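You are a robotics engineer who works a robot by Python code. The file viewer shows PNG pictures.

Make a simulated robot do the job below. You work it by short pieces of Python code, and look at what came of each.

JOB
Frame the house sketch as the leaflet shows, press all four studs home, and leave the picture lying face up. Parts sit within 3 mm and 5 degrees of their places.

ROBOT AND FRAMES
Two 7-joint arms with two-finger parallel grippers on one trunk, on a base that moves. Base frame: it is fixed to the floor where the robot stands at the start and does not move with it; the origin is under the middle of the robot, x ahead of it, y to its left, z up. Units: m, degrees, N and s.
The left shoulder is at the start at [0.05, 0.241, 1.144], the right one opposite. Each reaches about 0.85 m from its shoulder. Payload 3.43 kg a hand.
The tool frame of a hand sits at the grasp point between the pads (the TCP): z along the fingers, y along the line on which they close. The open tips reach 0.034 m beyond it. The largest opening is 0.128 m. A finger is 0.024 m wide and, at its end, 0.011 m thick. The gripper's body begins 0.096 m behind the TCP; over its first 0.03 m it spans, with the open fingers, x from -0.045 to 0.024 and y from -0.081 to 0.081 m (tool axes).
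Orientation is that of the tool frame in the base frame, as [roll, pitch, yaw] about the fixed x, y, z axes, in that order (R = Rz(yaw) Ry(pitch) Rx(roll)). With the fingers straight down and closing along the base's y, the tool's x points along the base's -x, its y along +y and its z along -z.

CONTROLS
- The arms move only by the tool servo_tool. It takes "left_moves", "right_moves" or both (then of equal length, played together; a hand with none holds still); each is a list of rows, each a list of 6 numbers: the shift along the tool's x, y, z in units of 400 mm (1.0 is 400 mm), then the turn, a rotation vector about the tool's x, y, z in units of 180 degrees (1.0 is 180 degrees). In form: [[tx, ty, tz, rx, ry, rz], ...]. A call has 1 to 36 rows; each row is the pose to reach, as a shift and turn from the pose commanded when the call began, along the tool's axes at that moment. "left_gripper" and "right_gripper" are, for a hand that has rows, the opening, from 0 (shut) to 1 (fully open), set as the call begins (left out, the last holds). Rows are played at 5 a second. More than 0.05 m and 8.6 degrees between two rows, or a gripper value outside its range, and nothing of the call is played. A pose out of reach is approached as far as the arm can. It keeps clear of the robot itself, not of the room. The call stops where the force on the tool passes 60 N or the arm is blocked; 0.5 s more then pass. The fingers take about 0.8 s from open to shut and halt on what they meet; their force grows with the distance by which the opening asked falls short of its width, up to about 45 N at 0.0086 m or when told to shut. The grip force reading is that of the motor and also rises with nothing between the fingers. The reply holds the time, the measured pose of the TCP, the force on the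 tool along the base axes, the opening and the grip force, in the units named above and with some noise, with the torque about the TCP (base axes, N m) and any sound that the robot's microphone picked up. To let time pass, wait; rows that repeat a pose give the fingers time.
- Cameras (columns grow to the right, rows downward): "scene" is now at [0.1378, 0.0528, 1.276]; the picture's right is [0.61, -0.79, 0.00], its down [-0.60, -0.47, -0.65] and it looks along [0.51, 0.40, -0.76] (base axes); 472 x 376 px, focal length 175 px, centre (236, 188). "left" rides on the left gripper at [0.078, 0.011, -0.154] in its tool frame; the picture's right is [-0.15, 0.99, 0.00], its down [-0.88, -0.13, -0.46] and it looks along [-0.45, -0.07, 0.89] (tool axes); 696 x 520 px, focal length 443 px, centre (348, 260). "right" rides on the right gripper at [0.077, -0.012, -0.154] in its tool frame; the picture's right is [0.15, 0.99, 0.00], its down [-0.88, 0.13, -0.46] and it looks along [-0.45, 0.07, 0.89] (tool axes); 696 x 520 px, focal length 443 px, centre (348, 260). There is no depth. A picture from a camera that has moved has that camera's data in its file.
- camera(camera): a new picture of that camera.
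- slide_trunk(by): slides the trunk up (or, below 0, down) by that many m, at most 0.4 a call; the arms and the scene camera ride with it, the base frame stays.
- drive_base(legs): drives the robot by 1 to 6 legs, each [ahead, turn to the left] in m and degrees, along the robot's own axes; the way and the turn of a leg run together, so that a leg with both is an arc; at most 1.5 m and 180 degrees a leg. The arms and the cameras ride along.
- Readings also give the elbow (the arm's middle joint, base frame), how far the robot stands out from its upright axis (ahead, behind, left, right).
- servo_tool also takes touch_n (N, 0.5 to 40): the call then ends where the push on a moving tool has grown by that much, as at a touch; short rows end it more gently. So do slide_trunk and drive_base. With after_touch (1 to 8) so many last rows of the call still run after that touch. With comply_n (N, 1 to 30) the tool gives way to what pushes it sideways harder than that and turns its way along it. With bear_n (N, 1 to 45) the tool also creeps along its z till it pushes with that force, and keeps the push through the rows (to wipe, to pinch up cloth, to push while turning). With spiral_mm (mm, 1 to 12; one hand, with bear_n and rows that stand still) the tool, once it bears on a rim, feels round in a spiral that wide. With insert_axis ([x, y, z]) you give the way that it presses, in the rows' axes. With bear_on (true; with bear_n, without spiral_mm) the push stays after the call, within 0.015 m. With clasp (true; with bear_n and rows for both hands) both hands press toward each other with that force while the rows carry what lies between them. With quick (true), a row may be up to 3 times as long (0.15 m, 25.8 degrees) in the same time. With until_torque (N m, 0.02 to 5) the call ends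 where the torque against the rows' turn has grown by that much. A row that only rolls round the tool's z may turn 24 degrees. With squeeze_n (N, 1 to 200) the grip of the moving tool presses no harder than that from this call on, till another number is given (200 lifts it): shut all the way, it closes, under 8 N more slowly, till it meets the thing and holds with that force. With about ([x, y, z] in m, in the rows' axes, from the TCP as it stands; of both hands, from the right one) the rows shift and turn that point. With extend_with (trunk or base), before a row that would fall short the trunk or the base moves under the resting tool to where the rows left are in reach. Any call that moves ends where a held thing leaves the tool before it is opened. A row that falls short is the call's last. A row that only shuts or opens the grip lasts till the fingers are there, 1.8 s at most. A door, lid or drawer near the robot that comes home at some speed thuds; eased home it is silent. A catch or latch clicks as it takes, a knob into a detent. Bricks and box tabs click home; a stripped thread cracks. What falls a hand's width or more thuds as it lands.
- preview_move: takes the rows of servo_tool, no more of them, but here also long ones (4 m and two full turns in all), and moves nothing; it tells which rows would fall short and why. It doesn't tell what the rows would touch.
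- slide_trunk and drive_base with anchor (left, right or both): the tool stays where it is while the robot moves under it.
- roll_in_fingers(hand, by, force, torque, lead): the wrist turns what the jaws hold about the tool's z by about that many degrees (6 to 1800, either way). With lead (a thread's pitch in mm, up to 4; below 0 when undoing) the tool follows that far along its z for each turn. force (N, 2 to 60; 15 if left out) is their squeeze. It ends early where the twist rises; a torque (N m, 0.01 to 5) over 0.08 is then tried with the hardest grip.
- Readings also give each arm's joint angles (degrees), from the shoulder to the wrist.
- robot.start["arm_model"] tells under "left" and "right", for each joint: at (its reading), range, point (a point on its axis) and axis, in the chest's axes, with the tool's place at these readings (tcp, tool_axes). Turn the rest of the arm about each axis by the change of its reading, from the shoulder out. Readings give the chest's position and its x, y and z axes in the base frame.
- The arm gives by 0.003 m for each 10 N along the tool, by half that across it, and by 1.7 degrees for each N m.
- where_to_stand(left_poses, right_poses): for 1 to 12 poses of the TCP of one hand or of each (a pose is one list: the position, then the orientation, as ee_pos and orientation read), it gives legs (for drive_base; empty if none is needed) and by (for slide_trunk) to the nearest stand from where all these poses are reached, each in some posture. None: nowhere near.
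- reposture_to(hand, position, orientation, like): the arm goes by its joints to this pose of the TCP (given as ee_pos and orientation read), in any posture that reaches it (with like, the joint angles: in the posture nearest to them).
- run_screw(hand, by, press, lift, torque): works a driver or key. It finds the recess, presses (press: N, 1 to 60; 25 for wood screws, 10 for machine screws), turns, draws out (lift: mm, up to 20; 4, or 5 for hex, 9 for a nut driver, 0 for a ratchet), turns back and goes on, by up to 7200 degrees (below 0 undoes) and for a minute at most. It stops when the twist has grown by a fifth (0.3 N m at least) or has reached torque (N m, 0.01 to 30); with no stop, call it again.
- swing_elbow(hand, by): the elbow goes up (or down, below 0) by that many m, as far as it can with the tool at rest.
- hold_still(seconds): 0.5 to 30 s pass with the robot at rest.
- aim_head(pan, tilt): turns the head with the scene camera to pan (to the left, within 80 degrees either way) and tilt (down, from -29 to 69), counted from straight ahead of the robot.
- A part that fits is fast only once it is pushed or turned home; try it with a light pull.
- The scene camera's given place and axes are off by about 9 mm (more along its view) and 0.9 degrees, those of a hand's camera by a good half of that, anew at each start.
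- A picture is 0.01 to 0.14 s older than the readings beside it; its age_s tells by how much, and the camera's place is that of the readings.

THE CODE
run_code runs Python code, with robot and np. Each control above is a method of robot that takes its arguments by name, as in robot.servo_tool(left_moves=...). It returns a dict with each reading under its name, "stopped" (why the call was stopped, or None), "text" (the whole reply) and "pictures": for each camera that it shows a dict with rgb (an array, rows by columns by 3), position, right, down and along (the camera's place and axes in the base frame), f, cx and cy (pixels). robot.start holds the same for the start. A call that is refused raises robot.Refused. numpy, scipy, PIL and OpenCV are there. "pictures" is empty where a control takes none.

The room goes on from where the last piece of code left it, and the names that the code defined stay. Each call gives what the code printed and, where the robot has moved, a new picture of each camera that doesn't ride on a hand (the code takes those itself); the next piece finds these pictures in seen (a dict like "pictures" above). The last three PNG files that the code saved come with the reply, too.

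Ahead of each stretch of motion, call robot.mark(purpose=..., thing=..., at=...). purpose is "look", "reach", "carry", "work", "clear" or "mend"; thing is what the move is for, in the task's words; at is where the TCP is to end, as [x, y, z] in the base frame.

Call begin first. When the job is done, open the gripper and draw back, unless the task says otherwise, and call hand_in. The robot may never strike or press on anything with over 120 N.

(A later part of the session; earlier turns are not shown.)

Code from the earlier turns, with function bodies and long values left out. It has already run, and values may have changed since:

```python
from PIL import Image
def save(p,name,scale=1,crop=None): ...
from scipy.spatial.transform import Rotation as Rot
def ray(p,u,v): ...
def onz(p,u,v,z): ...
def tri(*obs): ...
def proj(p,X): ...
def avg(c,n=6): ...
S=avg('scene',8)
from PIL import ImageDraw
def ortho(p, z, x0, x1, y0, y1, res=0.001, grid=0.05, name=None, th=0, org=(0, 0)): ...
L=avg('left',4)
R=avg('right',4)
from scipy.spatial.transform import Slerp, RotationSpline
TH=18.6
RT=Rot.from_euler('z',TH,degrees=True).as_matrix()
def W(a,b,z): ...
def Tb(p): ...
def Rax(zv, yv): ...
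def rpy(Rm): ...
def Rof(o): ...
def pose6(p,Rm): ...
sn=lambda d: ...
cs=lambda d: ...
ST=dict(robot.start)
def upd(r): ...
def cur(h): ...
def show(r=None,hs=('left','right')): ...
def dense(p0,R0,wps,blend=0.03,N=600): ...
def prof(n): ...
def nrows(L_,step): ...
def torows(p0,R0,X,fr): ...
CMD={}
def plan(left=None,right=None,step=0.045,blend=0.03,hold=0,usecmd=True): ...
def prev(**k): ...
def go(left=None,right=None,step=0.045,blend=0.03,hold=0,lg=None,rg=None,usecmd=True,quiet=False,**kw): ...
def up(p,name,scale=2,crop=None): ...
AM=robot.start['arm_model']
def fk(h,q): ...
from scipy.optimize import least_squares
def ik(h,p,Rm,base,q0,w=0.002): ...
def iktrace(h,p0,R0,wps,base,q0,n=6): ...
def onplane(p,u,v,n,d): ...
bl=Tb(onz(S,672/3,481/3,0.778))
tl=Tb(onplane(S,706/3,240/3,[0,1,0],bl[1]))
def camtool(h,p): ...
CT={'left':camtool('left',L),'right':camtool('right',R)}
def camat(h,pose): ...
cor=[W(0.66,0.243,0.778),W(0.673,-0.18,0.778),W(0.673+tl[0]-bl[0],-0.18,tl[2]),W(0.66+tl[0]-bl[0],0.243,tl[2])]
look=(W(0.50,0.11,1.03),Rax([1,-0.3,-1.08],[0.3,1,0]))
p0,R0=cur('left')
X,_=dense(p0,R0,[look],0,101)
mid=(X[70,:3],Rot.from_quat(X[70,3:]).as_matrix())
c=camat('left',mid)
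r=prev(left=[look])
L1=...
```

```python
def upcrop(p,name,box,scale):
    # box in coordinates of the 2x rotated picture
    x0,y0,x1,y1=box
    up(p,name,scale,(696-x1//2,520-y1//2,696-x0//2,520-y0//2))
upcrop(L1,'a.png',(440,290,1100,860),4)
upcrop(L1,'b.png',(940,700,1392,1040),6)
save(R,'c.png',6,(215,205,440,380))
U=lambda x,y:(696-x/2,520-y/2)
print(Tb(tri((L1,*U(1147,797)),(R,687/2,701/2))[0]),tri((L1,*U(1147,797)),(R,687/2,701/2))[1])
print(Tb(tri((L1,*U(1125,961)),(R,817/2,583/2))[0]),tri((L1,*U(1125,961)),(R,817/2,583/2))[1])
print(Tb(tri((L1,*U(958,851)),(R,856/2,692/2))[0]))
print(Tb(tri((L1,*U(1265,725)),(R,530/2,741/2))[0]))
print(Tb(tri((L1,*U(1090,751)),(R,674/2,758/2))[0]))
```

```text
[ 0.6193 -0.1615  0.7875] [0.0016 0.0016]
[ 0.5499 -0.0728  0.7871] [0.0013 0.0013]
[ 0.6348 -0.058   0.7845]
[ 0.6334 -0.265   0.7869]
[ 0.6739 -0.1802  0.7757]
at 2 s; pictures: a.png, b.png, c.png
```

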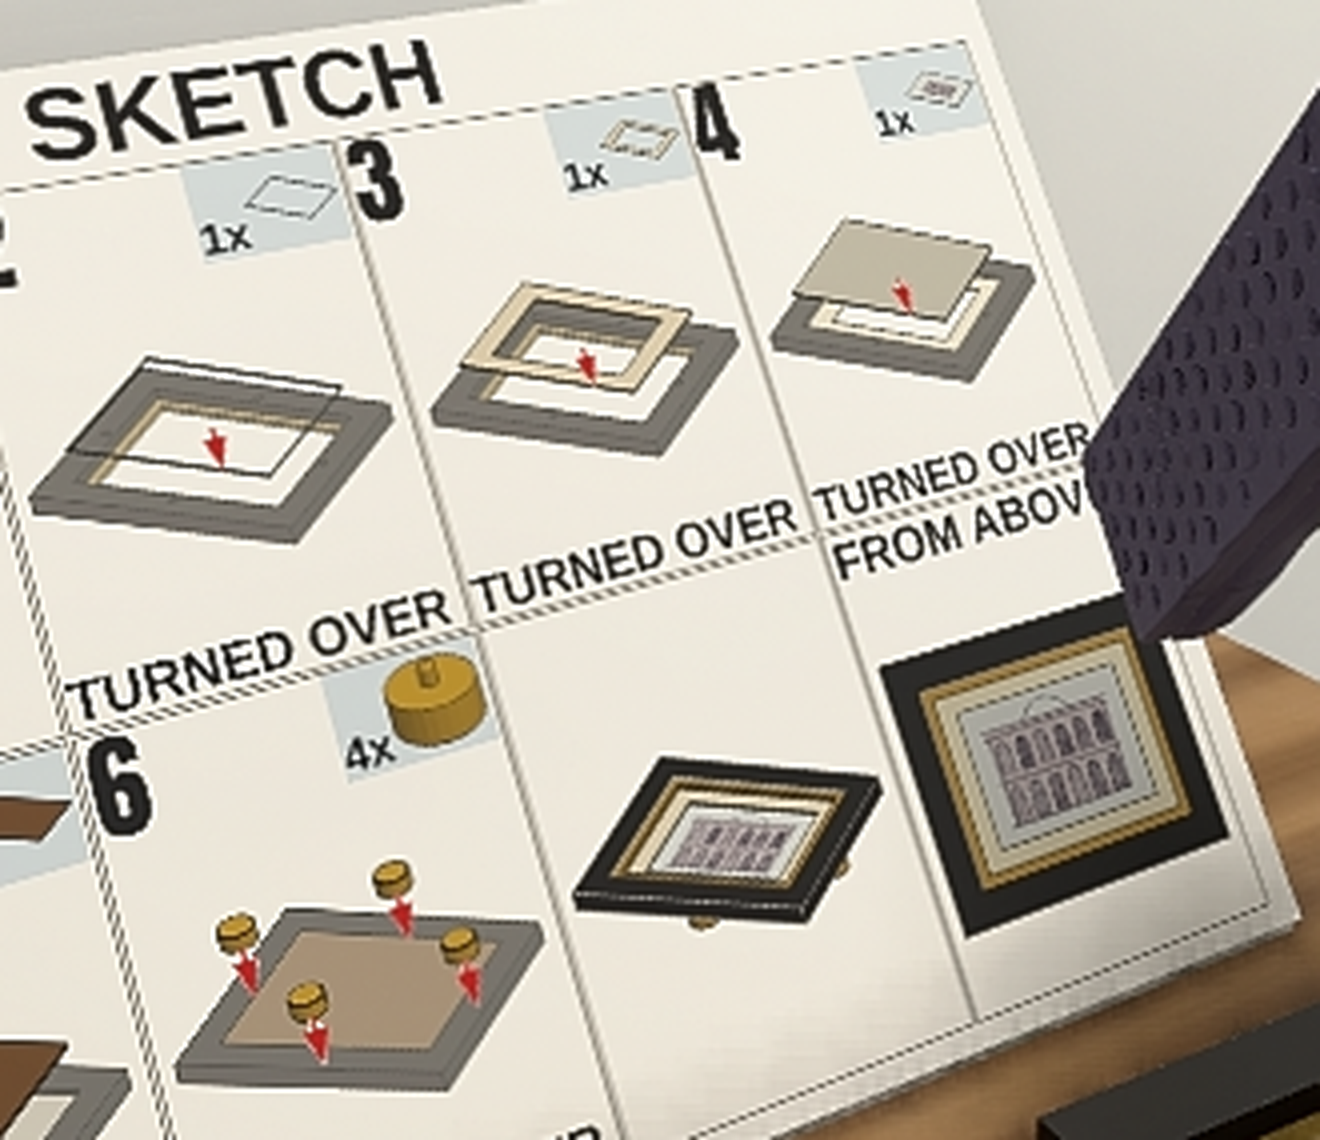

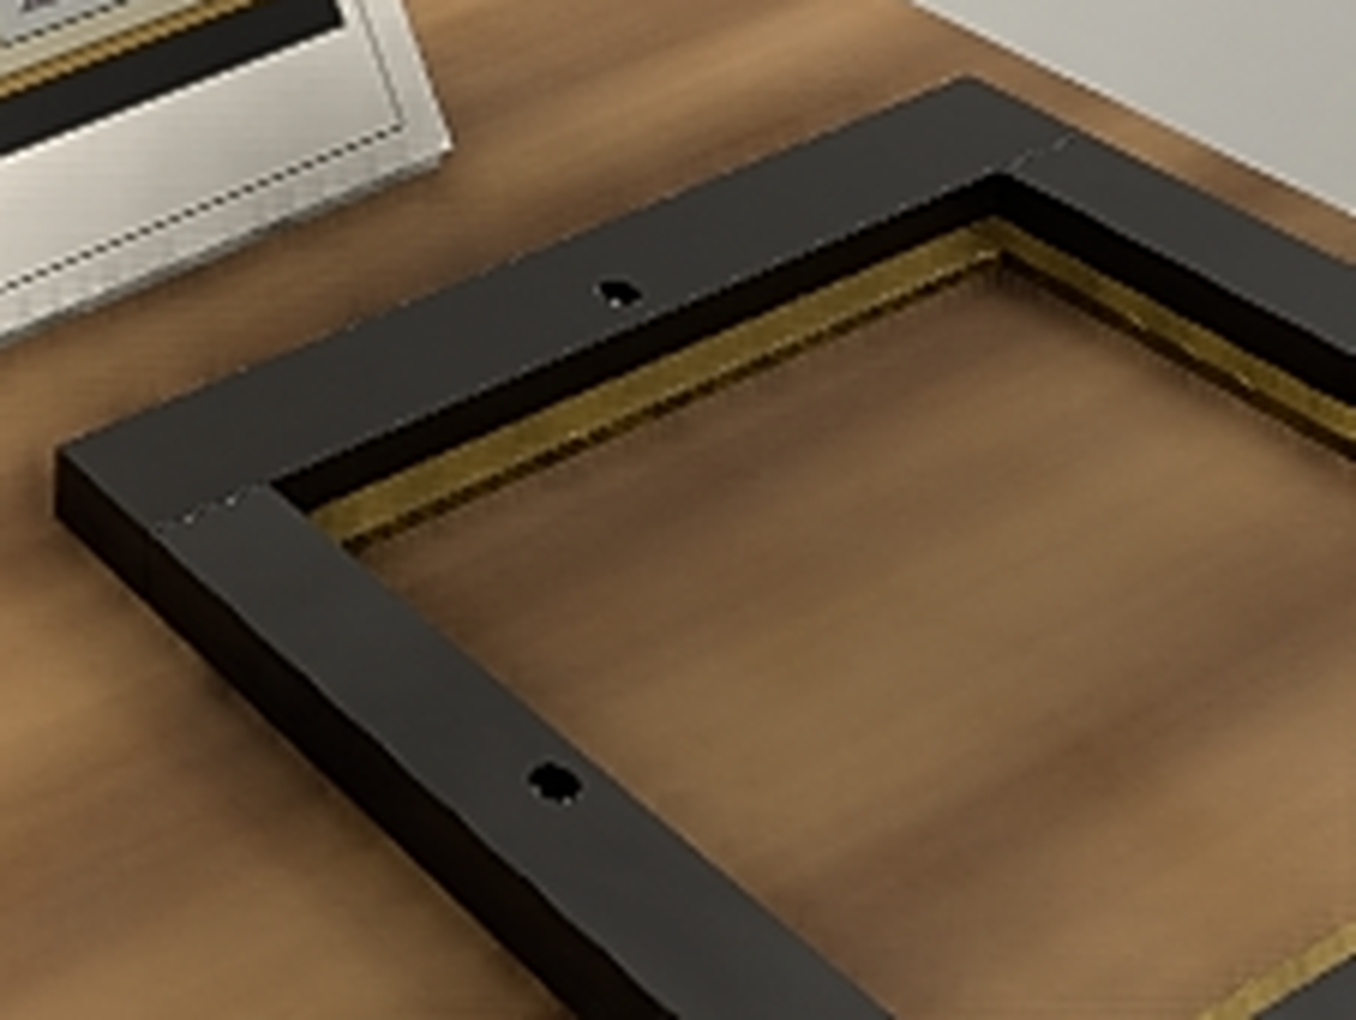

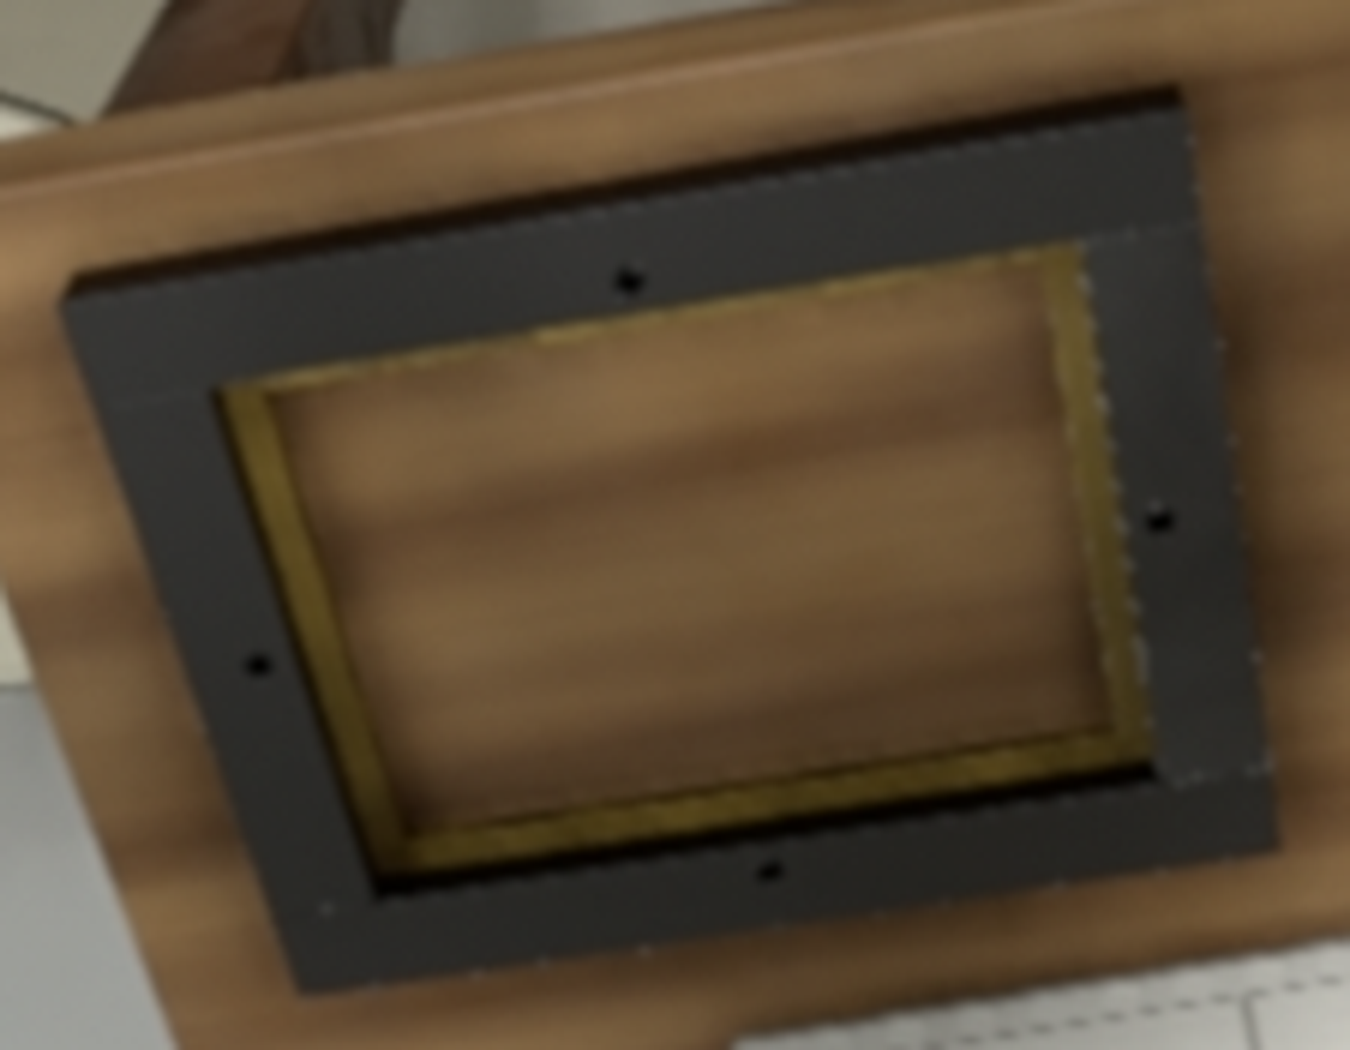

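```python
cc=lambda x,y:(215+x/6,205+y/6)
inn=[Tb(onz(R,*cc(x,y),0.787)) for x,y in [(211,389),(1083,241),(1158,778),(375,900)]]
out=[Tb(onz(R,*cc(x,y),0.787)) for x,y in [(61,302),(1188,108),(1281,847),(299,997)]]
hol=[Tb(onz(R,*cc(x,y),0.787)) for x,y in [(629,281),(1160,521),(770,871),(258,665)]]
print(np.array(inn),np.array(out),np.array(hol),sep='\n')
for ba,bb,hd in [(0.10,0.22,0),(0.13,0.22,0)]:
    bp=W(ba,bb,0);base=(bp[0],bp[1],TH+hd,1.144);print('base',ba,bb,hd)
    Rb=Rot.from_euler('z',TH+hd,degrees=True).as_matrix()
    p,Rm=cur('left');G=Rax([1,0,-1],[0,1,0])
    iktrace('left',Rb@p+bp,Rb@Rm,[(W(0.54,0.65,0.89),G),(W(0.54,0.65,0.97),G),(W(0.46,0.25,0.93),Rax([1,-1,0],[0,0,1])),(W(0.54,0.57,0.89),G)],base,ST['left_joint angles'])
    p,Rm=cur('right')
    for s in(1,-1):
        G=Rax([0,0,-1],[s,0,0]);print('y',s,'x',Tb(G[:,0]))
        iktrace('right',Rb@p+bp,Rb@Rm,[(W(0.51,0.17,0.96),G),(W(0.55,-0.16,0.83),G),(W(0.51,0.27,0.83),G)],base,ST['right_joint angles'])
```

```text
[[ 0.492  -0.2437  0.787 ]
 [ 0.4906 -0.0799  0.787 ]
 [ 0.612  -0.0804  0.787 ]
 [ 0.6141 -0.2434  0.787 ]]
[[ 0.4696 -0.2658  0.787 ]
 [ 0.4681 -0.0583  0.787 ]
 [ 0.6337 -0.0576  0.787 ]
 [ 0.6364 -0.2656  0.787 ]]
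[[ 0.4839 -0.1625  0.787 ]
 [ 0.5519 -0.073   0.787 ]
 [ 0.6212 -0.1616  0.787 ]
 [ 0.5533 -0.2516  0.787 ]]
base 0.1 0.22 0
left [0.54 0.65 0.89] [-41.  67.  33. 128.  50. -52.  30.] err 0.0 0.067 elbow [0.09 0.75 1.05] wrist [0.37 0.65 1.06]
left [0.54 0.65 0.97] [-38.  69.  46. 130.  62. -65.  27.] err 0.0 0.0 elbow [0.1  0.76 1.06] wrist [0.37 0.65 1.14]
left [0.46 0.25 0.93] [-12.  42. -40. 137. -30. -13. -39.] err 0.0 0.384 elbow [0.12 0.66 0.91] wrist [0.29 0.42 0.93]
left [0.54 0.57 0.89] [ -9.  35.  14. 137.  32. -83.  17.] err 0.0 0.26 elbow [0.13 0.64 0.89] wrist [0.37 0.57 1.06]
y 1 x [-0.  1.  0.]
right [0.51 0.17 0.96] [100.  23. -92. 103. -80.  90. -10.] err 0.0 0.0 elbow [ 0.44 -0.12  1.2 ] wrist [0.51 0.17 1.2 ]
right [ 0.55 -0.16  0.83] [  89.   66. -102.   98.  -92.   77.  -58.] err 0.0 0.0 elbow [ 0.29 -0.3   1.14] wrist [ 0.55 -0.16  1.07]
right [0.51 0.27 0.83] [ 85.   4. -98.  87. -95.  81.  -6.] err 0.0 0.0 elbow [ 0.46 -0.02  1.11] wrist [0.51 0.27 1.07]
y -1 x [ 0. -1.  0.]
right [0.51 0.17 0.96] [  96.   21.  -87.  112.  -90.   94. -169.] err 0.501 0.501 elbow [ 0.44 -0.12  1.18] wrist [0.46 0.19 1.19]
right [ 0.55 -0.16  0.83] [ 112.   52. -144.  123. -126.   63. -169.] err 1.241 1.241 elbow [ 0.34 -0.26  1.2 ] wrist [ 0.45 -0.05  1.02]
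right [0.51 0.27 0.83] [ 100.    0. -115.   97.  -90.   64. -169.] err 0.344 0.959 elbow [ 0.46 -0.01  1.19] wrist [0.47 0.27 1.06]
base 0.13 0.22 0
left [0.54 0.65 0.89] [-47.  60.  40. 132.  50. -54.  25.] err 0.0 0.103 elbow [0.09 0.74 1.04] wrist [0.37 0.65 1.06]
left [0.54 0.65 0.97] [-44.  64.  54. 135.  63. -66.  24.] err 0.0 0.0 elbow [0.1  0.75 1.05] wrist [0.37 0.65 1.14]
left [0.46 0.25 0.93] [-22.  39. -36. 140. -24. -10. -51.] err 0.0 0.525 elbow [0.1  0.65 0.91] wrist [0.29 0.42 0.93]
left [0.54 0.57 0.89] [-17.  39.  18. 141.  35. -79.  20.] err 0.028 0.401 elbow [0.13 0.66 0.91] wrist [0.38 0.57 1.06]
y 1 x [-0.  1.  0.]
right [0.51 0.17 0.96] [101.  24. -92. 109. -80.  89.  -5.] err 0.0 0.0 elbow [ 0.47 -0.13  1.2 ] wrist [0.51 0.17 1.2 ]
right [ 0.55 -0.16  0.83] [  90.   71. -104.  105.  -94.   76.  -56.] err 0.0 0.0 elbow [ 0.3  -0.31  1.14] wrist [ 0.55 -0.16  1.07]
right [0.51 0.27 0.83] [ 85.   5. -99.  94. -96.  81.  -0.] err 0.0 0.0 elbow [ 0.49 -0.03  1.11] wrist [0.51 0.27 1.07]
y -1 x [ 0. -1.  0.]
right [0.51 0.17 0.96] [  91.   21.  -81.  115.  -90.  100. -169.] err 0.36 0.36 elbow [ 0.48 -0.12  1.15] wrist [0.47 0.18 1.19]
right [ 0.55 -0.16  0.83] [ 112.   54. -144.  127. -126.   66. -169.] err 1.197 1.197 elbow [ 0.37 -0.26  1.2 ] wrist [ 0.46 -0.04  1.02]
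right [0.51 0.27 0.83] [  98.    1. -113.   99.  -90.   67. -169.] err 0.224 0.894 elbow [ 0.49 -0.01  1.18] wrist [0.48 0.27 1.06]
at 2 s; pictures: none, as the robot has not moved
```

```python
robot.mark(purpose='look',thing='floor beside the table',at=list(map(float,cur('left')[0])))
r=upd(robot.aim_head(pan=80,tilt=25))
S2=avg('scene',2);save(S2,'a.png',3)
```

```text
at 4 s; pictures: scene, a.png
```

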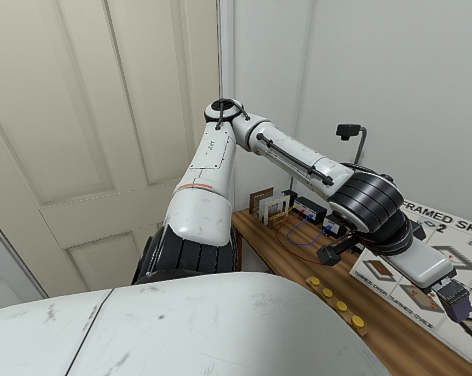

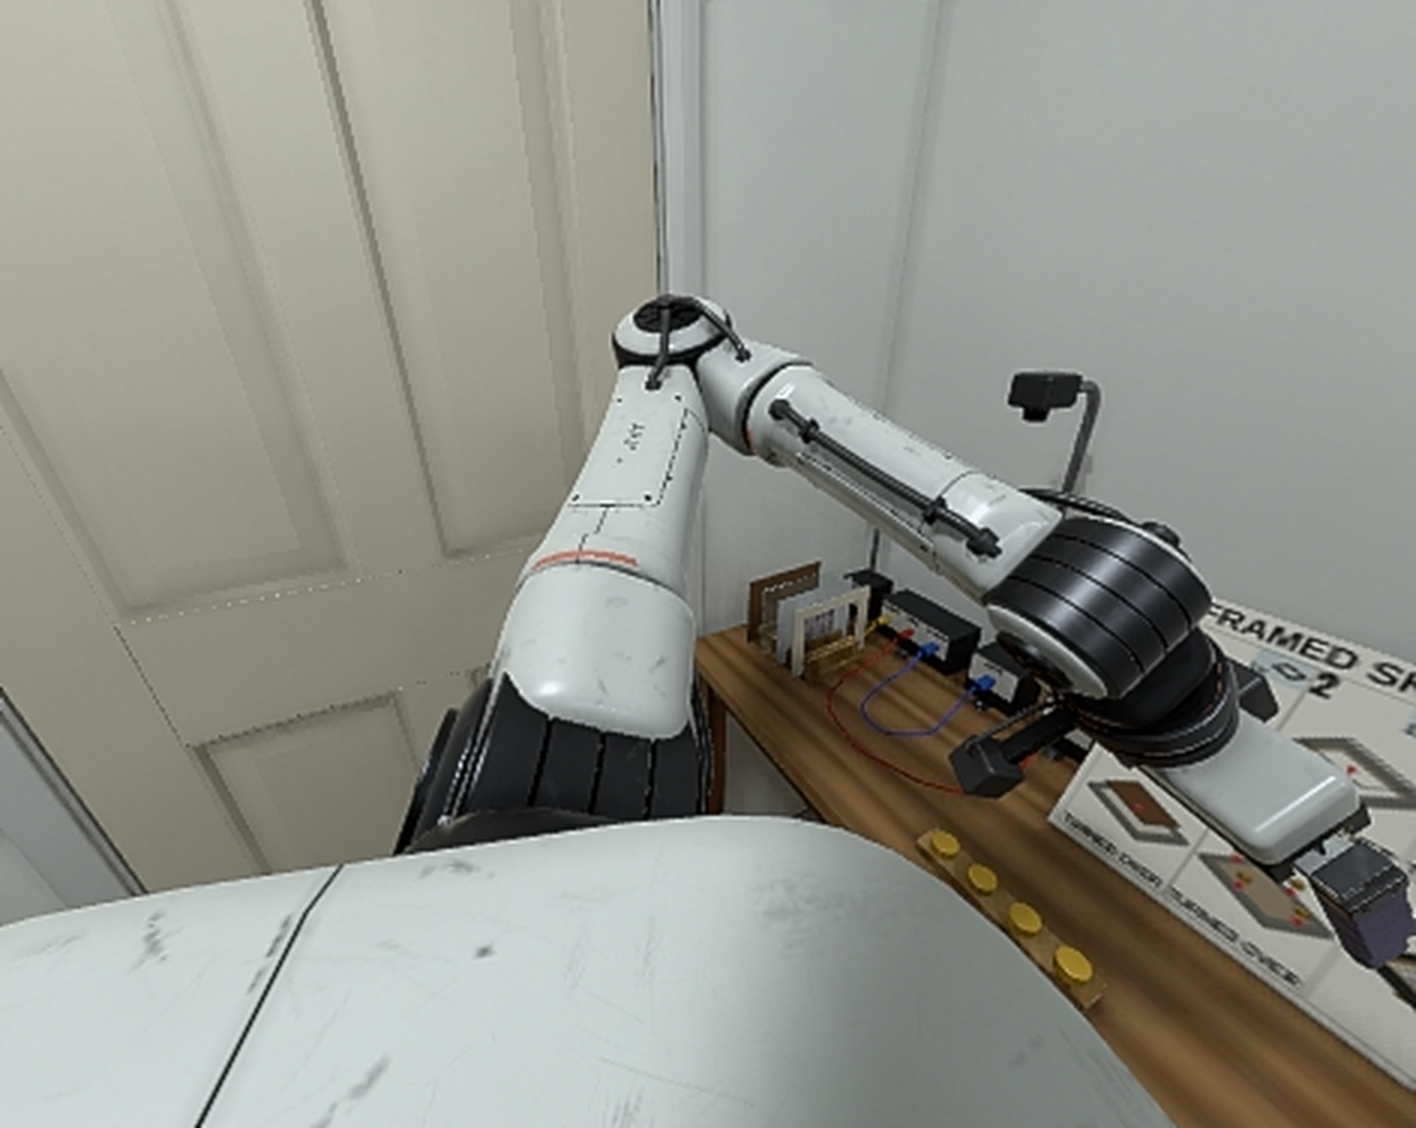

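```python
print('table left corner',Tb(onz(S2,697/3,641/3,0.775)),Tb(onz(S,283/3,480/3,0.775)))
print('table back right',Tb(onz(S,1071/3,468/3,0.775)),Tb(onz(L1,*U(1060,612),0.775)))
print('back wall foot',Tb(onz(R,300/2,603/2,0.0)),Tb(onz(S,1250/3,800/3,0.0)))
for a in(0.9,0.95,1.0): print('room corner',Tb(onplane(S2,905/3,270/3,[1,0,0],a)))
for b in (0.82,0.9,1.0): print('door edges',Tb(onplane(S2,655/3,150/3,[0,1,0],b)),Tb(onplane(S2,70/3,785/3,[0,1,0],b)), 'handle',Tb(onplane(S,30/3,355/3,[0,1,0],b-0.04)))
print(ST['stands out'])
```

```text
table left corner [0.492  0.8009 0.775 ] [0.5002 0.7872 0.775 ]
table back right [ 0.9105 -0.3012  0.775 ] [ 0.8148 -0.2936  0.775 ]
back wall foot [ 0.9307 -0.8648  0.    ] [ 0.9159 -1.0534  0.    ]
room corner [0.9    0.8048 1.3933]
room corner [0.95   0.8517 1.3981]
room corner [1.     0.8987 1.403 ]
door edges [0.4496 0.82   1.5104] [-0.3266  0.82    0.8219] handle [0.3854 0.78   1.0244]
door edges [0.4852 0.9    1.531 ] [-0.3738  0.9     0.7693] handle [0.41   0.86   0.9984]
door edges [0.5296 1.     1.5568] [-0.4327  1.      0.7034] handle [0.4407 0.96   0.9659]
[0.474, 0.28, 0.579, 0.334]
at 4 s; pictures: none, as the robot has not moved
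```

```python
robot.mark(purpose='reach',thing='pane in the rack',at=list(map(float,W(0.48,0.43,1.03))))
r=upd(robot.drive_base(legs=[[0,57],[0.128,0],[0,-27]]));CMD.clear();show(r);print(ST['robot x, y, heading'])
r=upd(robot.aim_head(pan=4,tilt=42))
S3=avg('scene',4);save(S3,'a.png',3)
L2=avg('left',3);up(L2,'b.png',2)
R2=avg('right',3);up(R2,'c.png',2)
```

```text
t 9.2 stopped: None
left T [0.4663 0.4382 1.0302] z [ 0.67   0.184 -0.719] y [-0.263  0.965  0.001] F [-0.7  0.4  0.6] gap 0.1278 grip 0.0 q [-25.2, 117.7, 34.1, 142.8, 64.3, -61.9, 84.1]
right T [0.4575 0.1769 1.0707] z [-0.001 -0.002 -1.   ] y [-0.228  0.974 -0.002] F [0.9 0.3 0.1] gap 0.1279 grip 0.0 q [105.9, 10.4, -77.6, 95.0, -72.6, 103.4, -91.6]
[0.0657, 0.1039, 31.8]
at 11 s; pictures: scene, a.png, b.png, c.png
```

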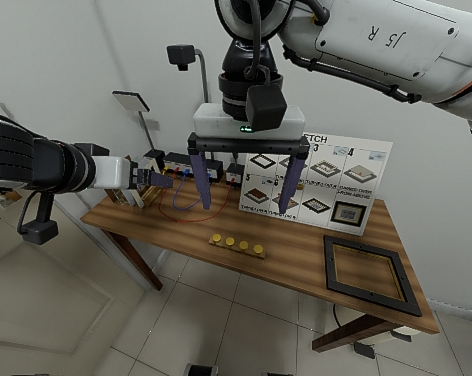

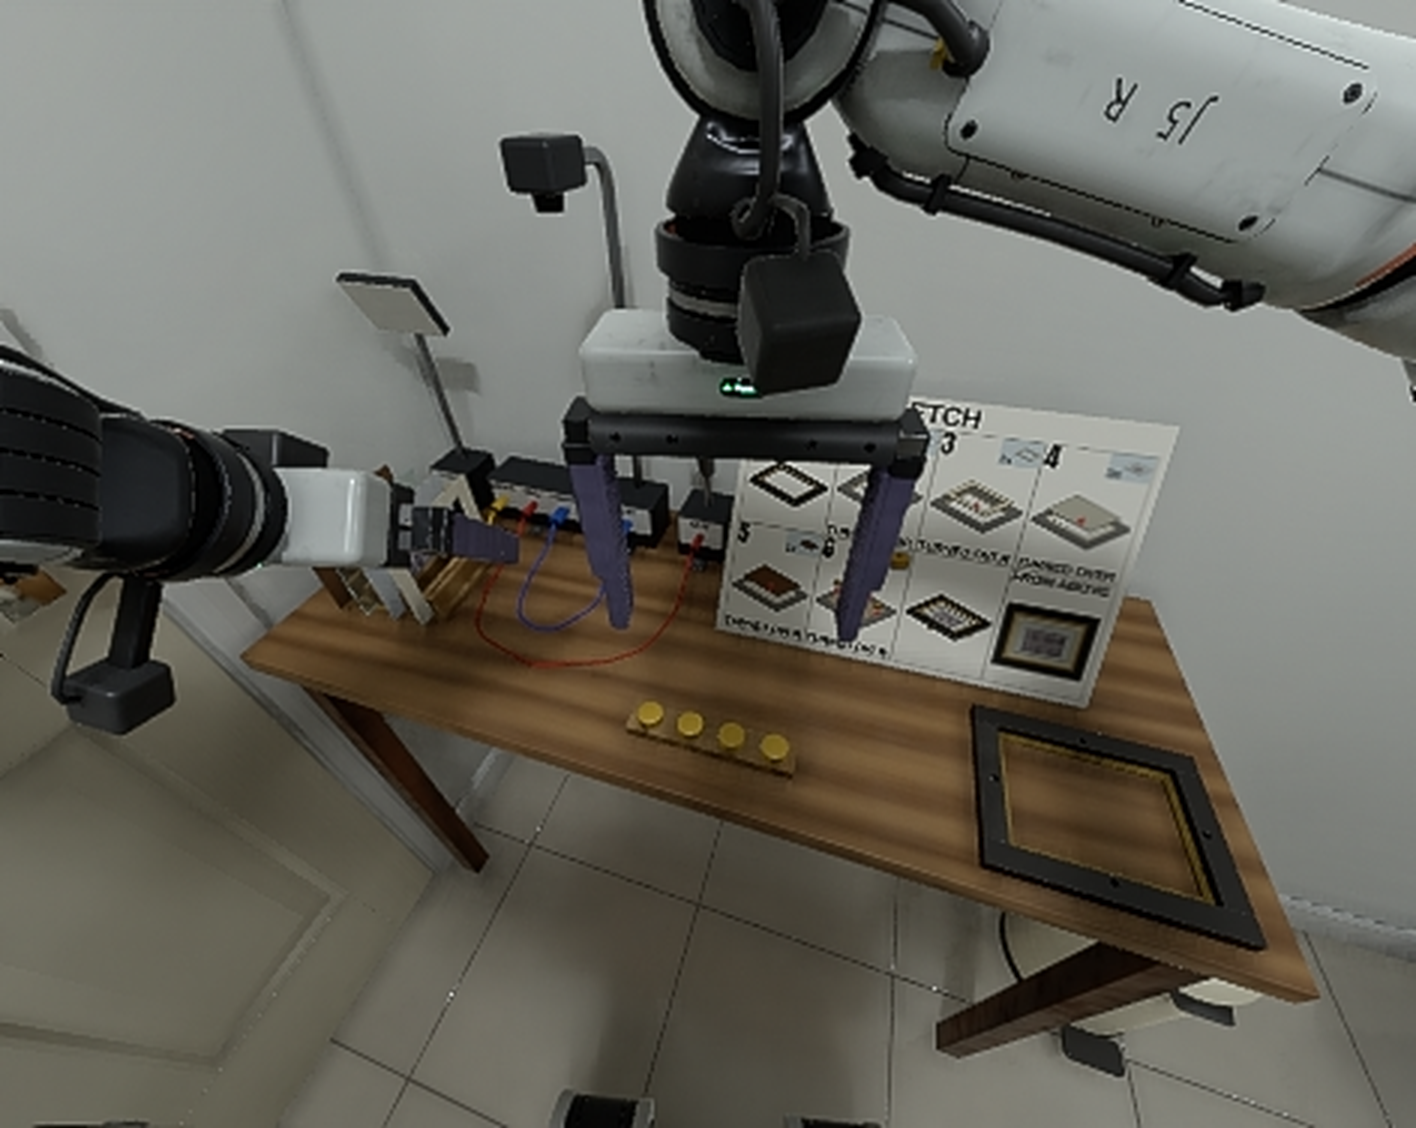

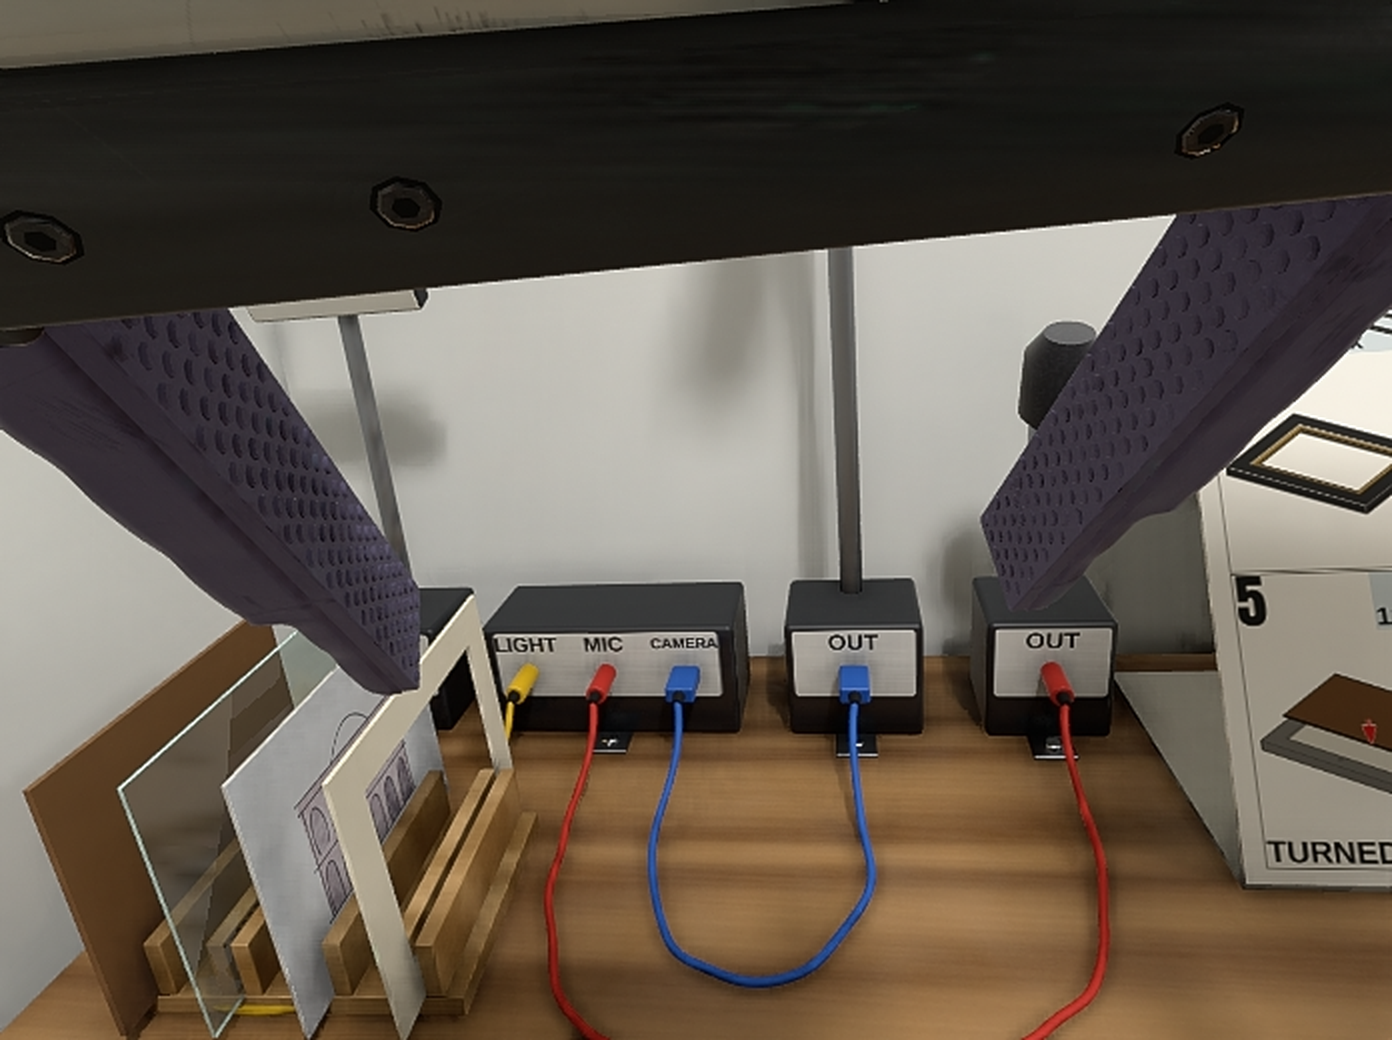

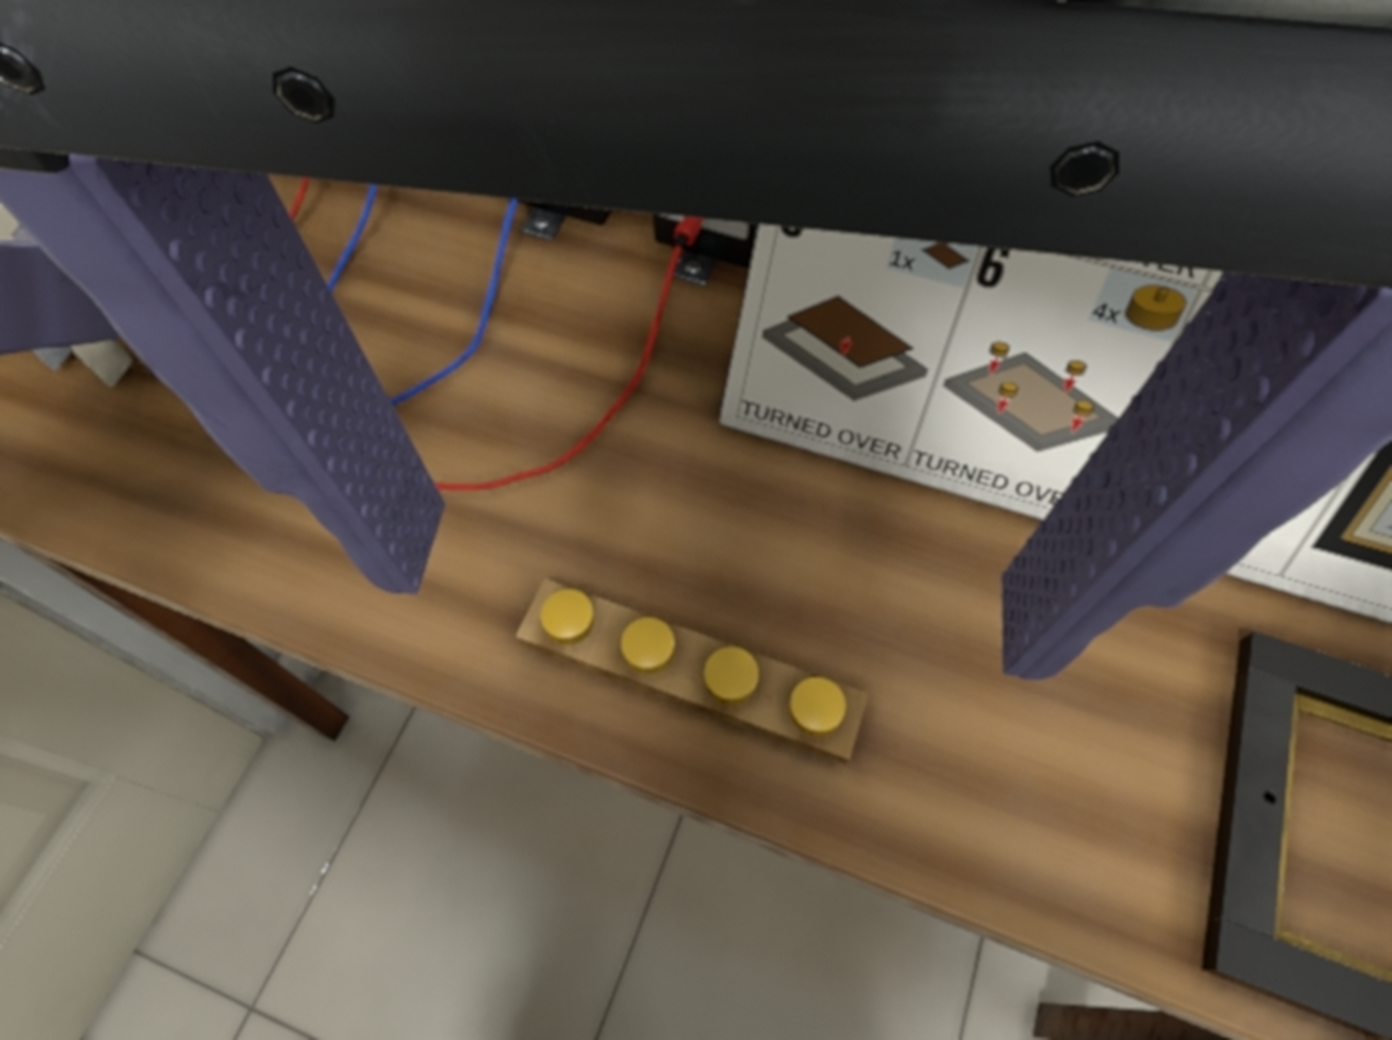

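```python
for nm,t_,b_ in [('back',(25,790),(124,1038)),('pane',(120,790),(216,1036)),('sketch',(222,786),(305,1040)),('mat',(324,783),(404,1042))]:
    print(nm,Tb(onz(L2,*U(*t_),0.901)),Tb(onz(L2,*U(*b_),0.781)))
print('mat far top',Tb(onz(L2,*U(471,596),0.901)))
print('mat near bottom',Tb(tri((L2,*U(404,1042)),(R2,*U(110,386)))[0]))
print('leaflet',Tb(tri((L2,*U(1243,884)),(R2,*U(720,423)))[0]))
print('wall foot',Tb(onz(R2,*U(268,735),0)),Tb(onz(R2,*U(135,952),0)))
print('leg foot',Tb(onz(R2,*U(335,740),0)))
print('table corner',Tb(onz(S3,241/3,655/3,0.775)))
print('handle',Tb(tri((S,72/3,398/3),(S3,38/3,588/3))[0]),Tb(onplane(S,72/3,398/3,[0,1,0],0.83)))
print('table edge',[Tb(onz(R2,*U(*x),0.775)) for x in [(0,537),(680,815),(1245,1038)]])
print('studs',[Tb(onz(R2,*U(*x),0.797)) for x in [(567,614),(648,643),(731,673),(818,704)]])
print('studs',[Tb(onz(L,x/2,y/2,0.797)) for x,y in [(596,272),(499,324),(407,373),(320,420)]])
upcrop(L2,'a.png',(0,580,560,1040),5)
```

```text
back [0.5499 0.7335 0.901 ] [0.5416 0.7245 0.781 ]
pane [0.5509 0.691  0.901 ] [0.5457 0.6829 0.781 ]
sketch [0.5543 0.6489 0.901 ] [0.5468 0.6418 0.781 ]
mat [0.557  0.6076 0.901 ] [0.5491 0.5983 0.781 ]
mat far top [0.725  0.6194 0.901 ]
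mat near bottom [0.5531 0.6014 0.7751]
leaflet [0.6655 0.2409 0.7733]
wall foot [0.4413 0.8017 0.    ] [0.1521 0.8016 0.    ]
leg foot [0.4692 0.712  0.    ]
table corner [0.4699 0.7898 0.775 ]
handle [0.3832 0.7587 0.9816] [0.3992 0.83   0.9597]
table edge [array([0.4451, 0.5914, 0.775 ]), array([0.4461, 0.1787, 0.775 ]), array([ 0.4499, -0.0872,  0.775 ])]
studs [array([0.5138, 0.2683, 0.797 ]), array([0.5147, 0.2235, 0.797 ]), array([0.5154, 0.1789, 0.797 ]), array([0.5163, 0.1338, 0.797 ])]
studs [array([0.5069, 0.271 , 0.797 ]), array([0.5072, 0.2258, 0.797 ]), array([0.5073, 0.1807, 0.797 ]), array([0.5076, 0.1357, 0.797 ])]
at 11 s; pictures: a.png
```

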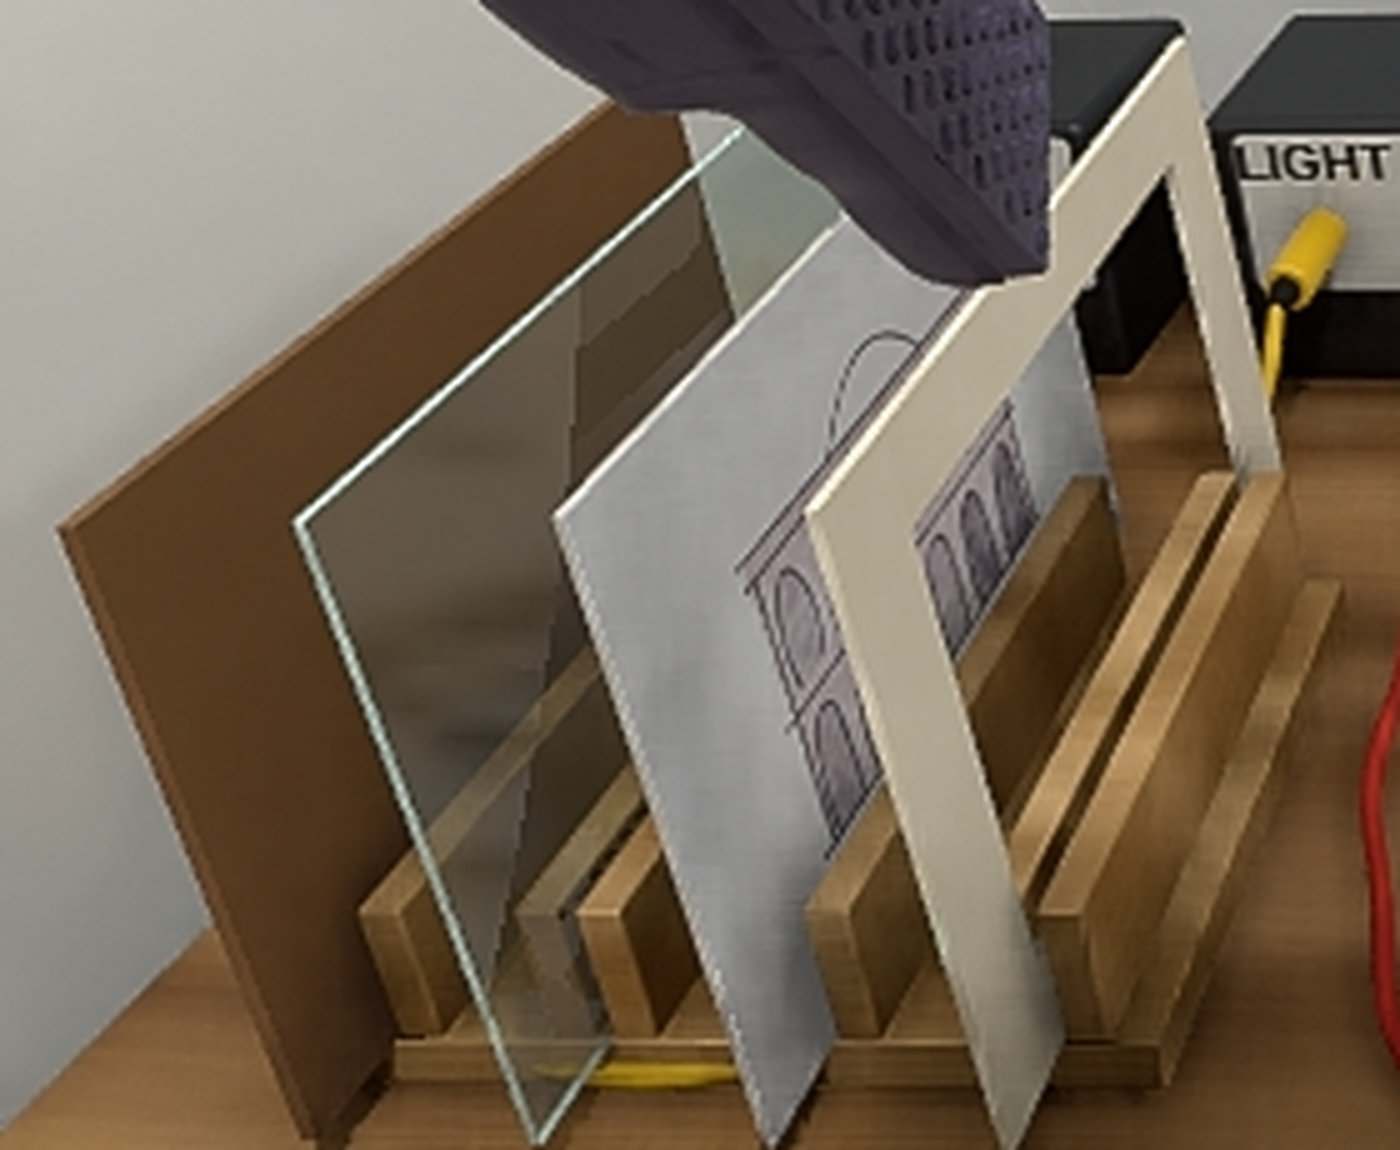

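```python
for i in range(3):
    p=robot.camera(camera='right')['pictures']['right'];print(p['position'],p['along'],p['age_s'])
def tiles(items,name,half=20,scale=10,cols=3,marks=None):
    # items: (picture,u,v) in raw pixel coordinates; tiles are unrotated, with a ruler of raw pixels
    n=len(items);s=2*half*scale;rows=(n+cols-1)//cols
    out=Image.new('RGB',(min(n,cols)*(s+4),rows*(s+4)),'white')
    for i,it in enumerate(items):
        p,u,v=it[:3];u0,v0=int(round(u))-half,int(round(v))-half
        a=np.asarray(Image.fromarray(p['rgb']).crop((u0,v0,u0+2*half,v0+2*half))).astype(float)
        a=(255*(a/max(a.max(),1))**0.75).astype(np.uint8)
        im=Image.fromarray(a).resize((s,s),Image.BICUBIC);d=ImageDraw.Draw(im,'RGBA')
        st=5 if half<=20 else 10 if half<=50 else 20
        for g in range((u0//st+1)*st,u0+2*half,st):
            d.line([((g-u0)*scale,0),((g-u0)*scale,s)],fill=(0,255,255,45));d.text(((g-u0)*scale+1,0),str(g),fill=(255,0,0,255))
        for g in range((v0//st+1)*st,v0+2*half,st):
            d.line([(0,(g-v0)*scale),(s,(g-v0)*scale)],fill=(0,255,255,45));d.text((0,(g-v0)*scale),str(g),fill=(255,0,0,255))
        for m in (it[3] if len(it)>3 else []):
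            x,y=(m[0]-u0)*scale,(m[1]-v0)*scale;d.ellipse([x-2,y-2,x+2,y+2],fill=(255,0,0,255))
        out.paste(im,((i%cols)*(s+4),(i//cols)*(s+4)))
    out.save(name)
CT['left']['position']=np.array([0.078,0.011,-0.154]);CT['right']['position']=np.array([0.077,-0.012,-0.154])
I=(np.zeros(3),np.eye(3));its=[]
for h,p in(('left',L),('right',R2)):
    c=camat(h,I)
    for sy in(-1,1):
        m=[proj(c,[sx*0.012,sy*0.064,0.034]) for sx in(-1,1)];print(h,sy,m)
        its.append((p,*np.mean(m,0),m))
tiles(its,'a.png',45,7,2)
tiles([(S,25,125),(S3,20,195)],'b.png',40,8,2)
```

```text
[0.318  0.2621 1.2249] [ 0.3488  0.292  -0.8905] 0.028
[0.318  0.2621 1.2249] [ 0.3488  0.292  -0.8905] 0.028
[0.318  0.2621 1.2249] [ 0.3488  0.292  -0.8905] 0.028
left -1 [array([220.7835, 266.8084]), array([206.3079, 220.8025])]
left 1 [array([490.2034, 231.1505]), array([490.1526, 181.1286])]
right -1 [array([206.9573, 229.4018]), array([207.2399, 179.1602])]
right 1 [array([476.7175, 265.744 ]), array([491.427 , 219.6328])]
at 11 s; pictures: a.png, b.png
```

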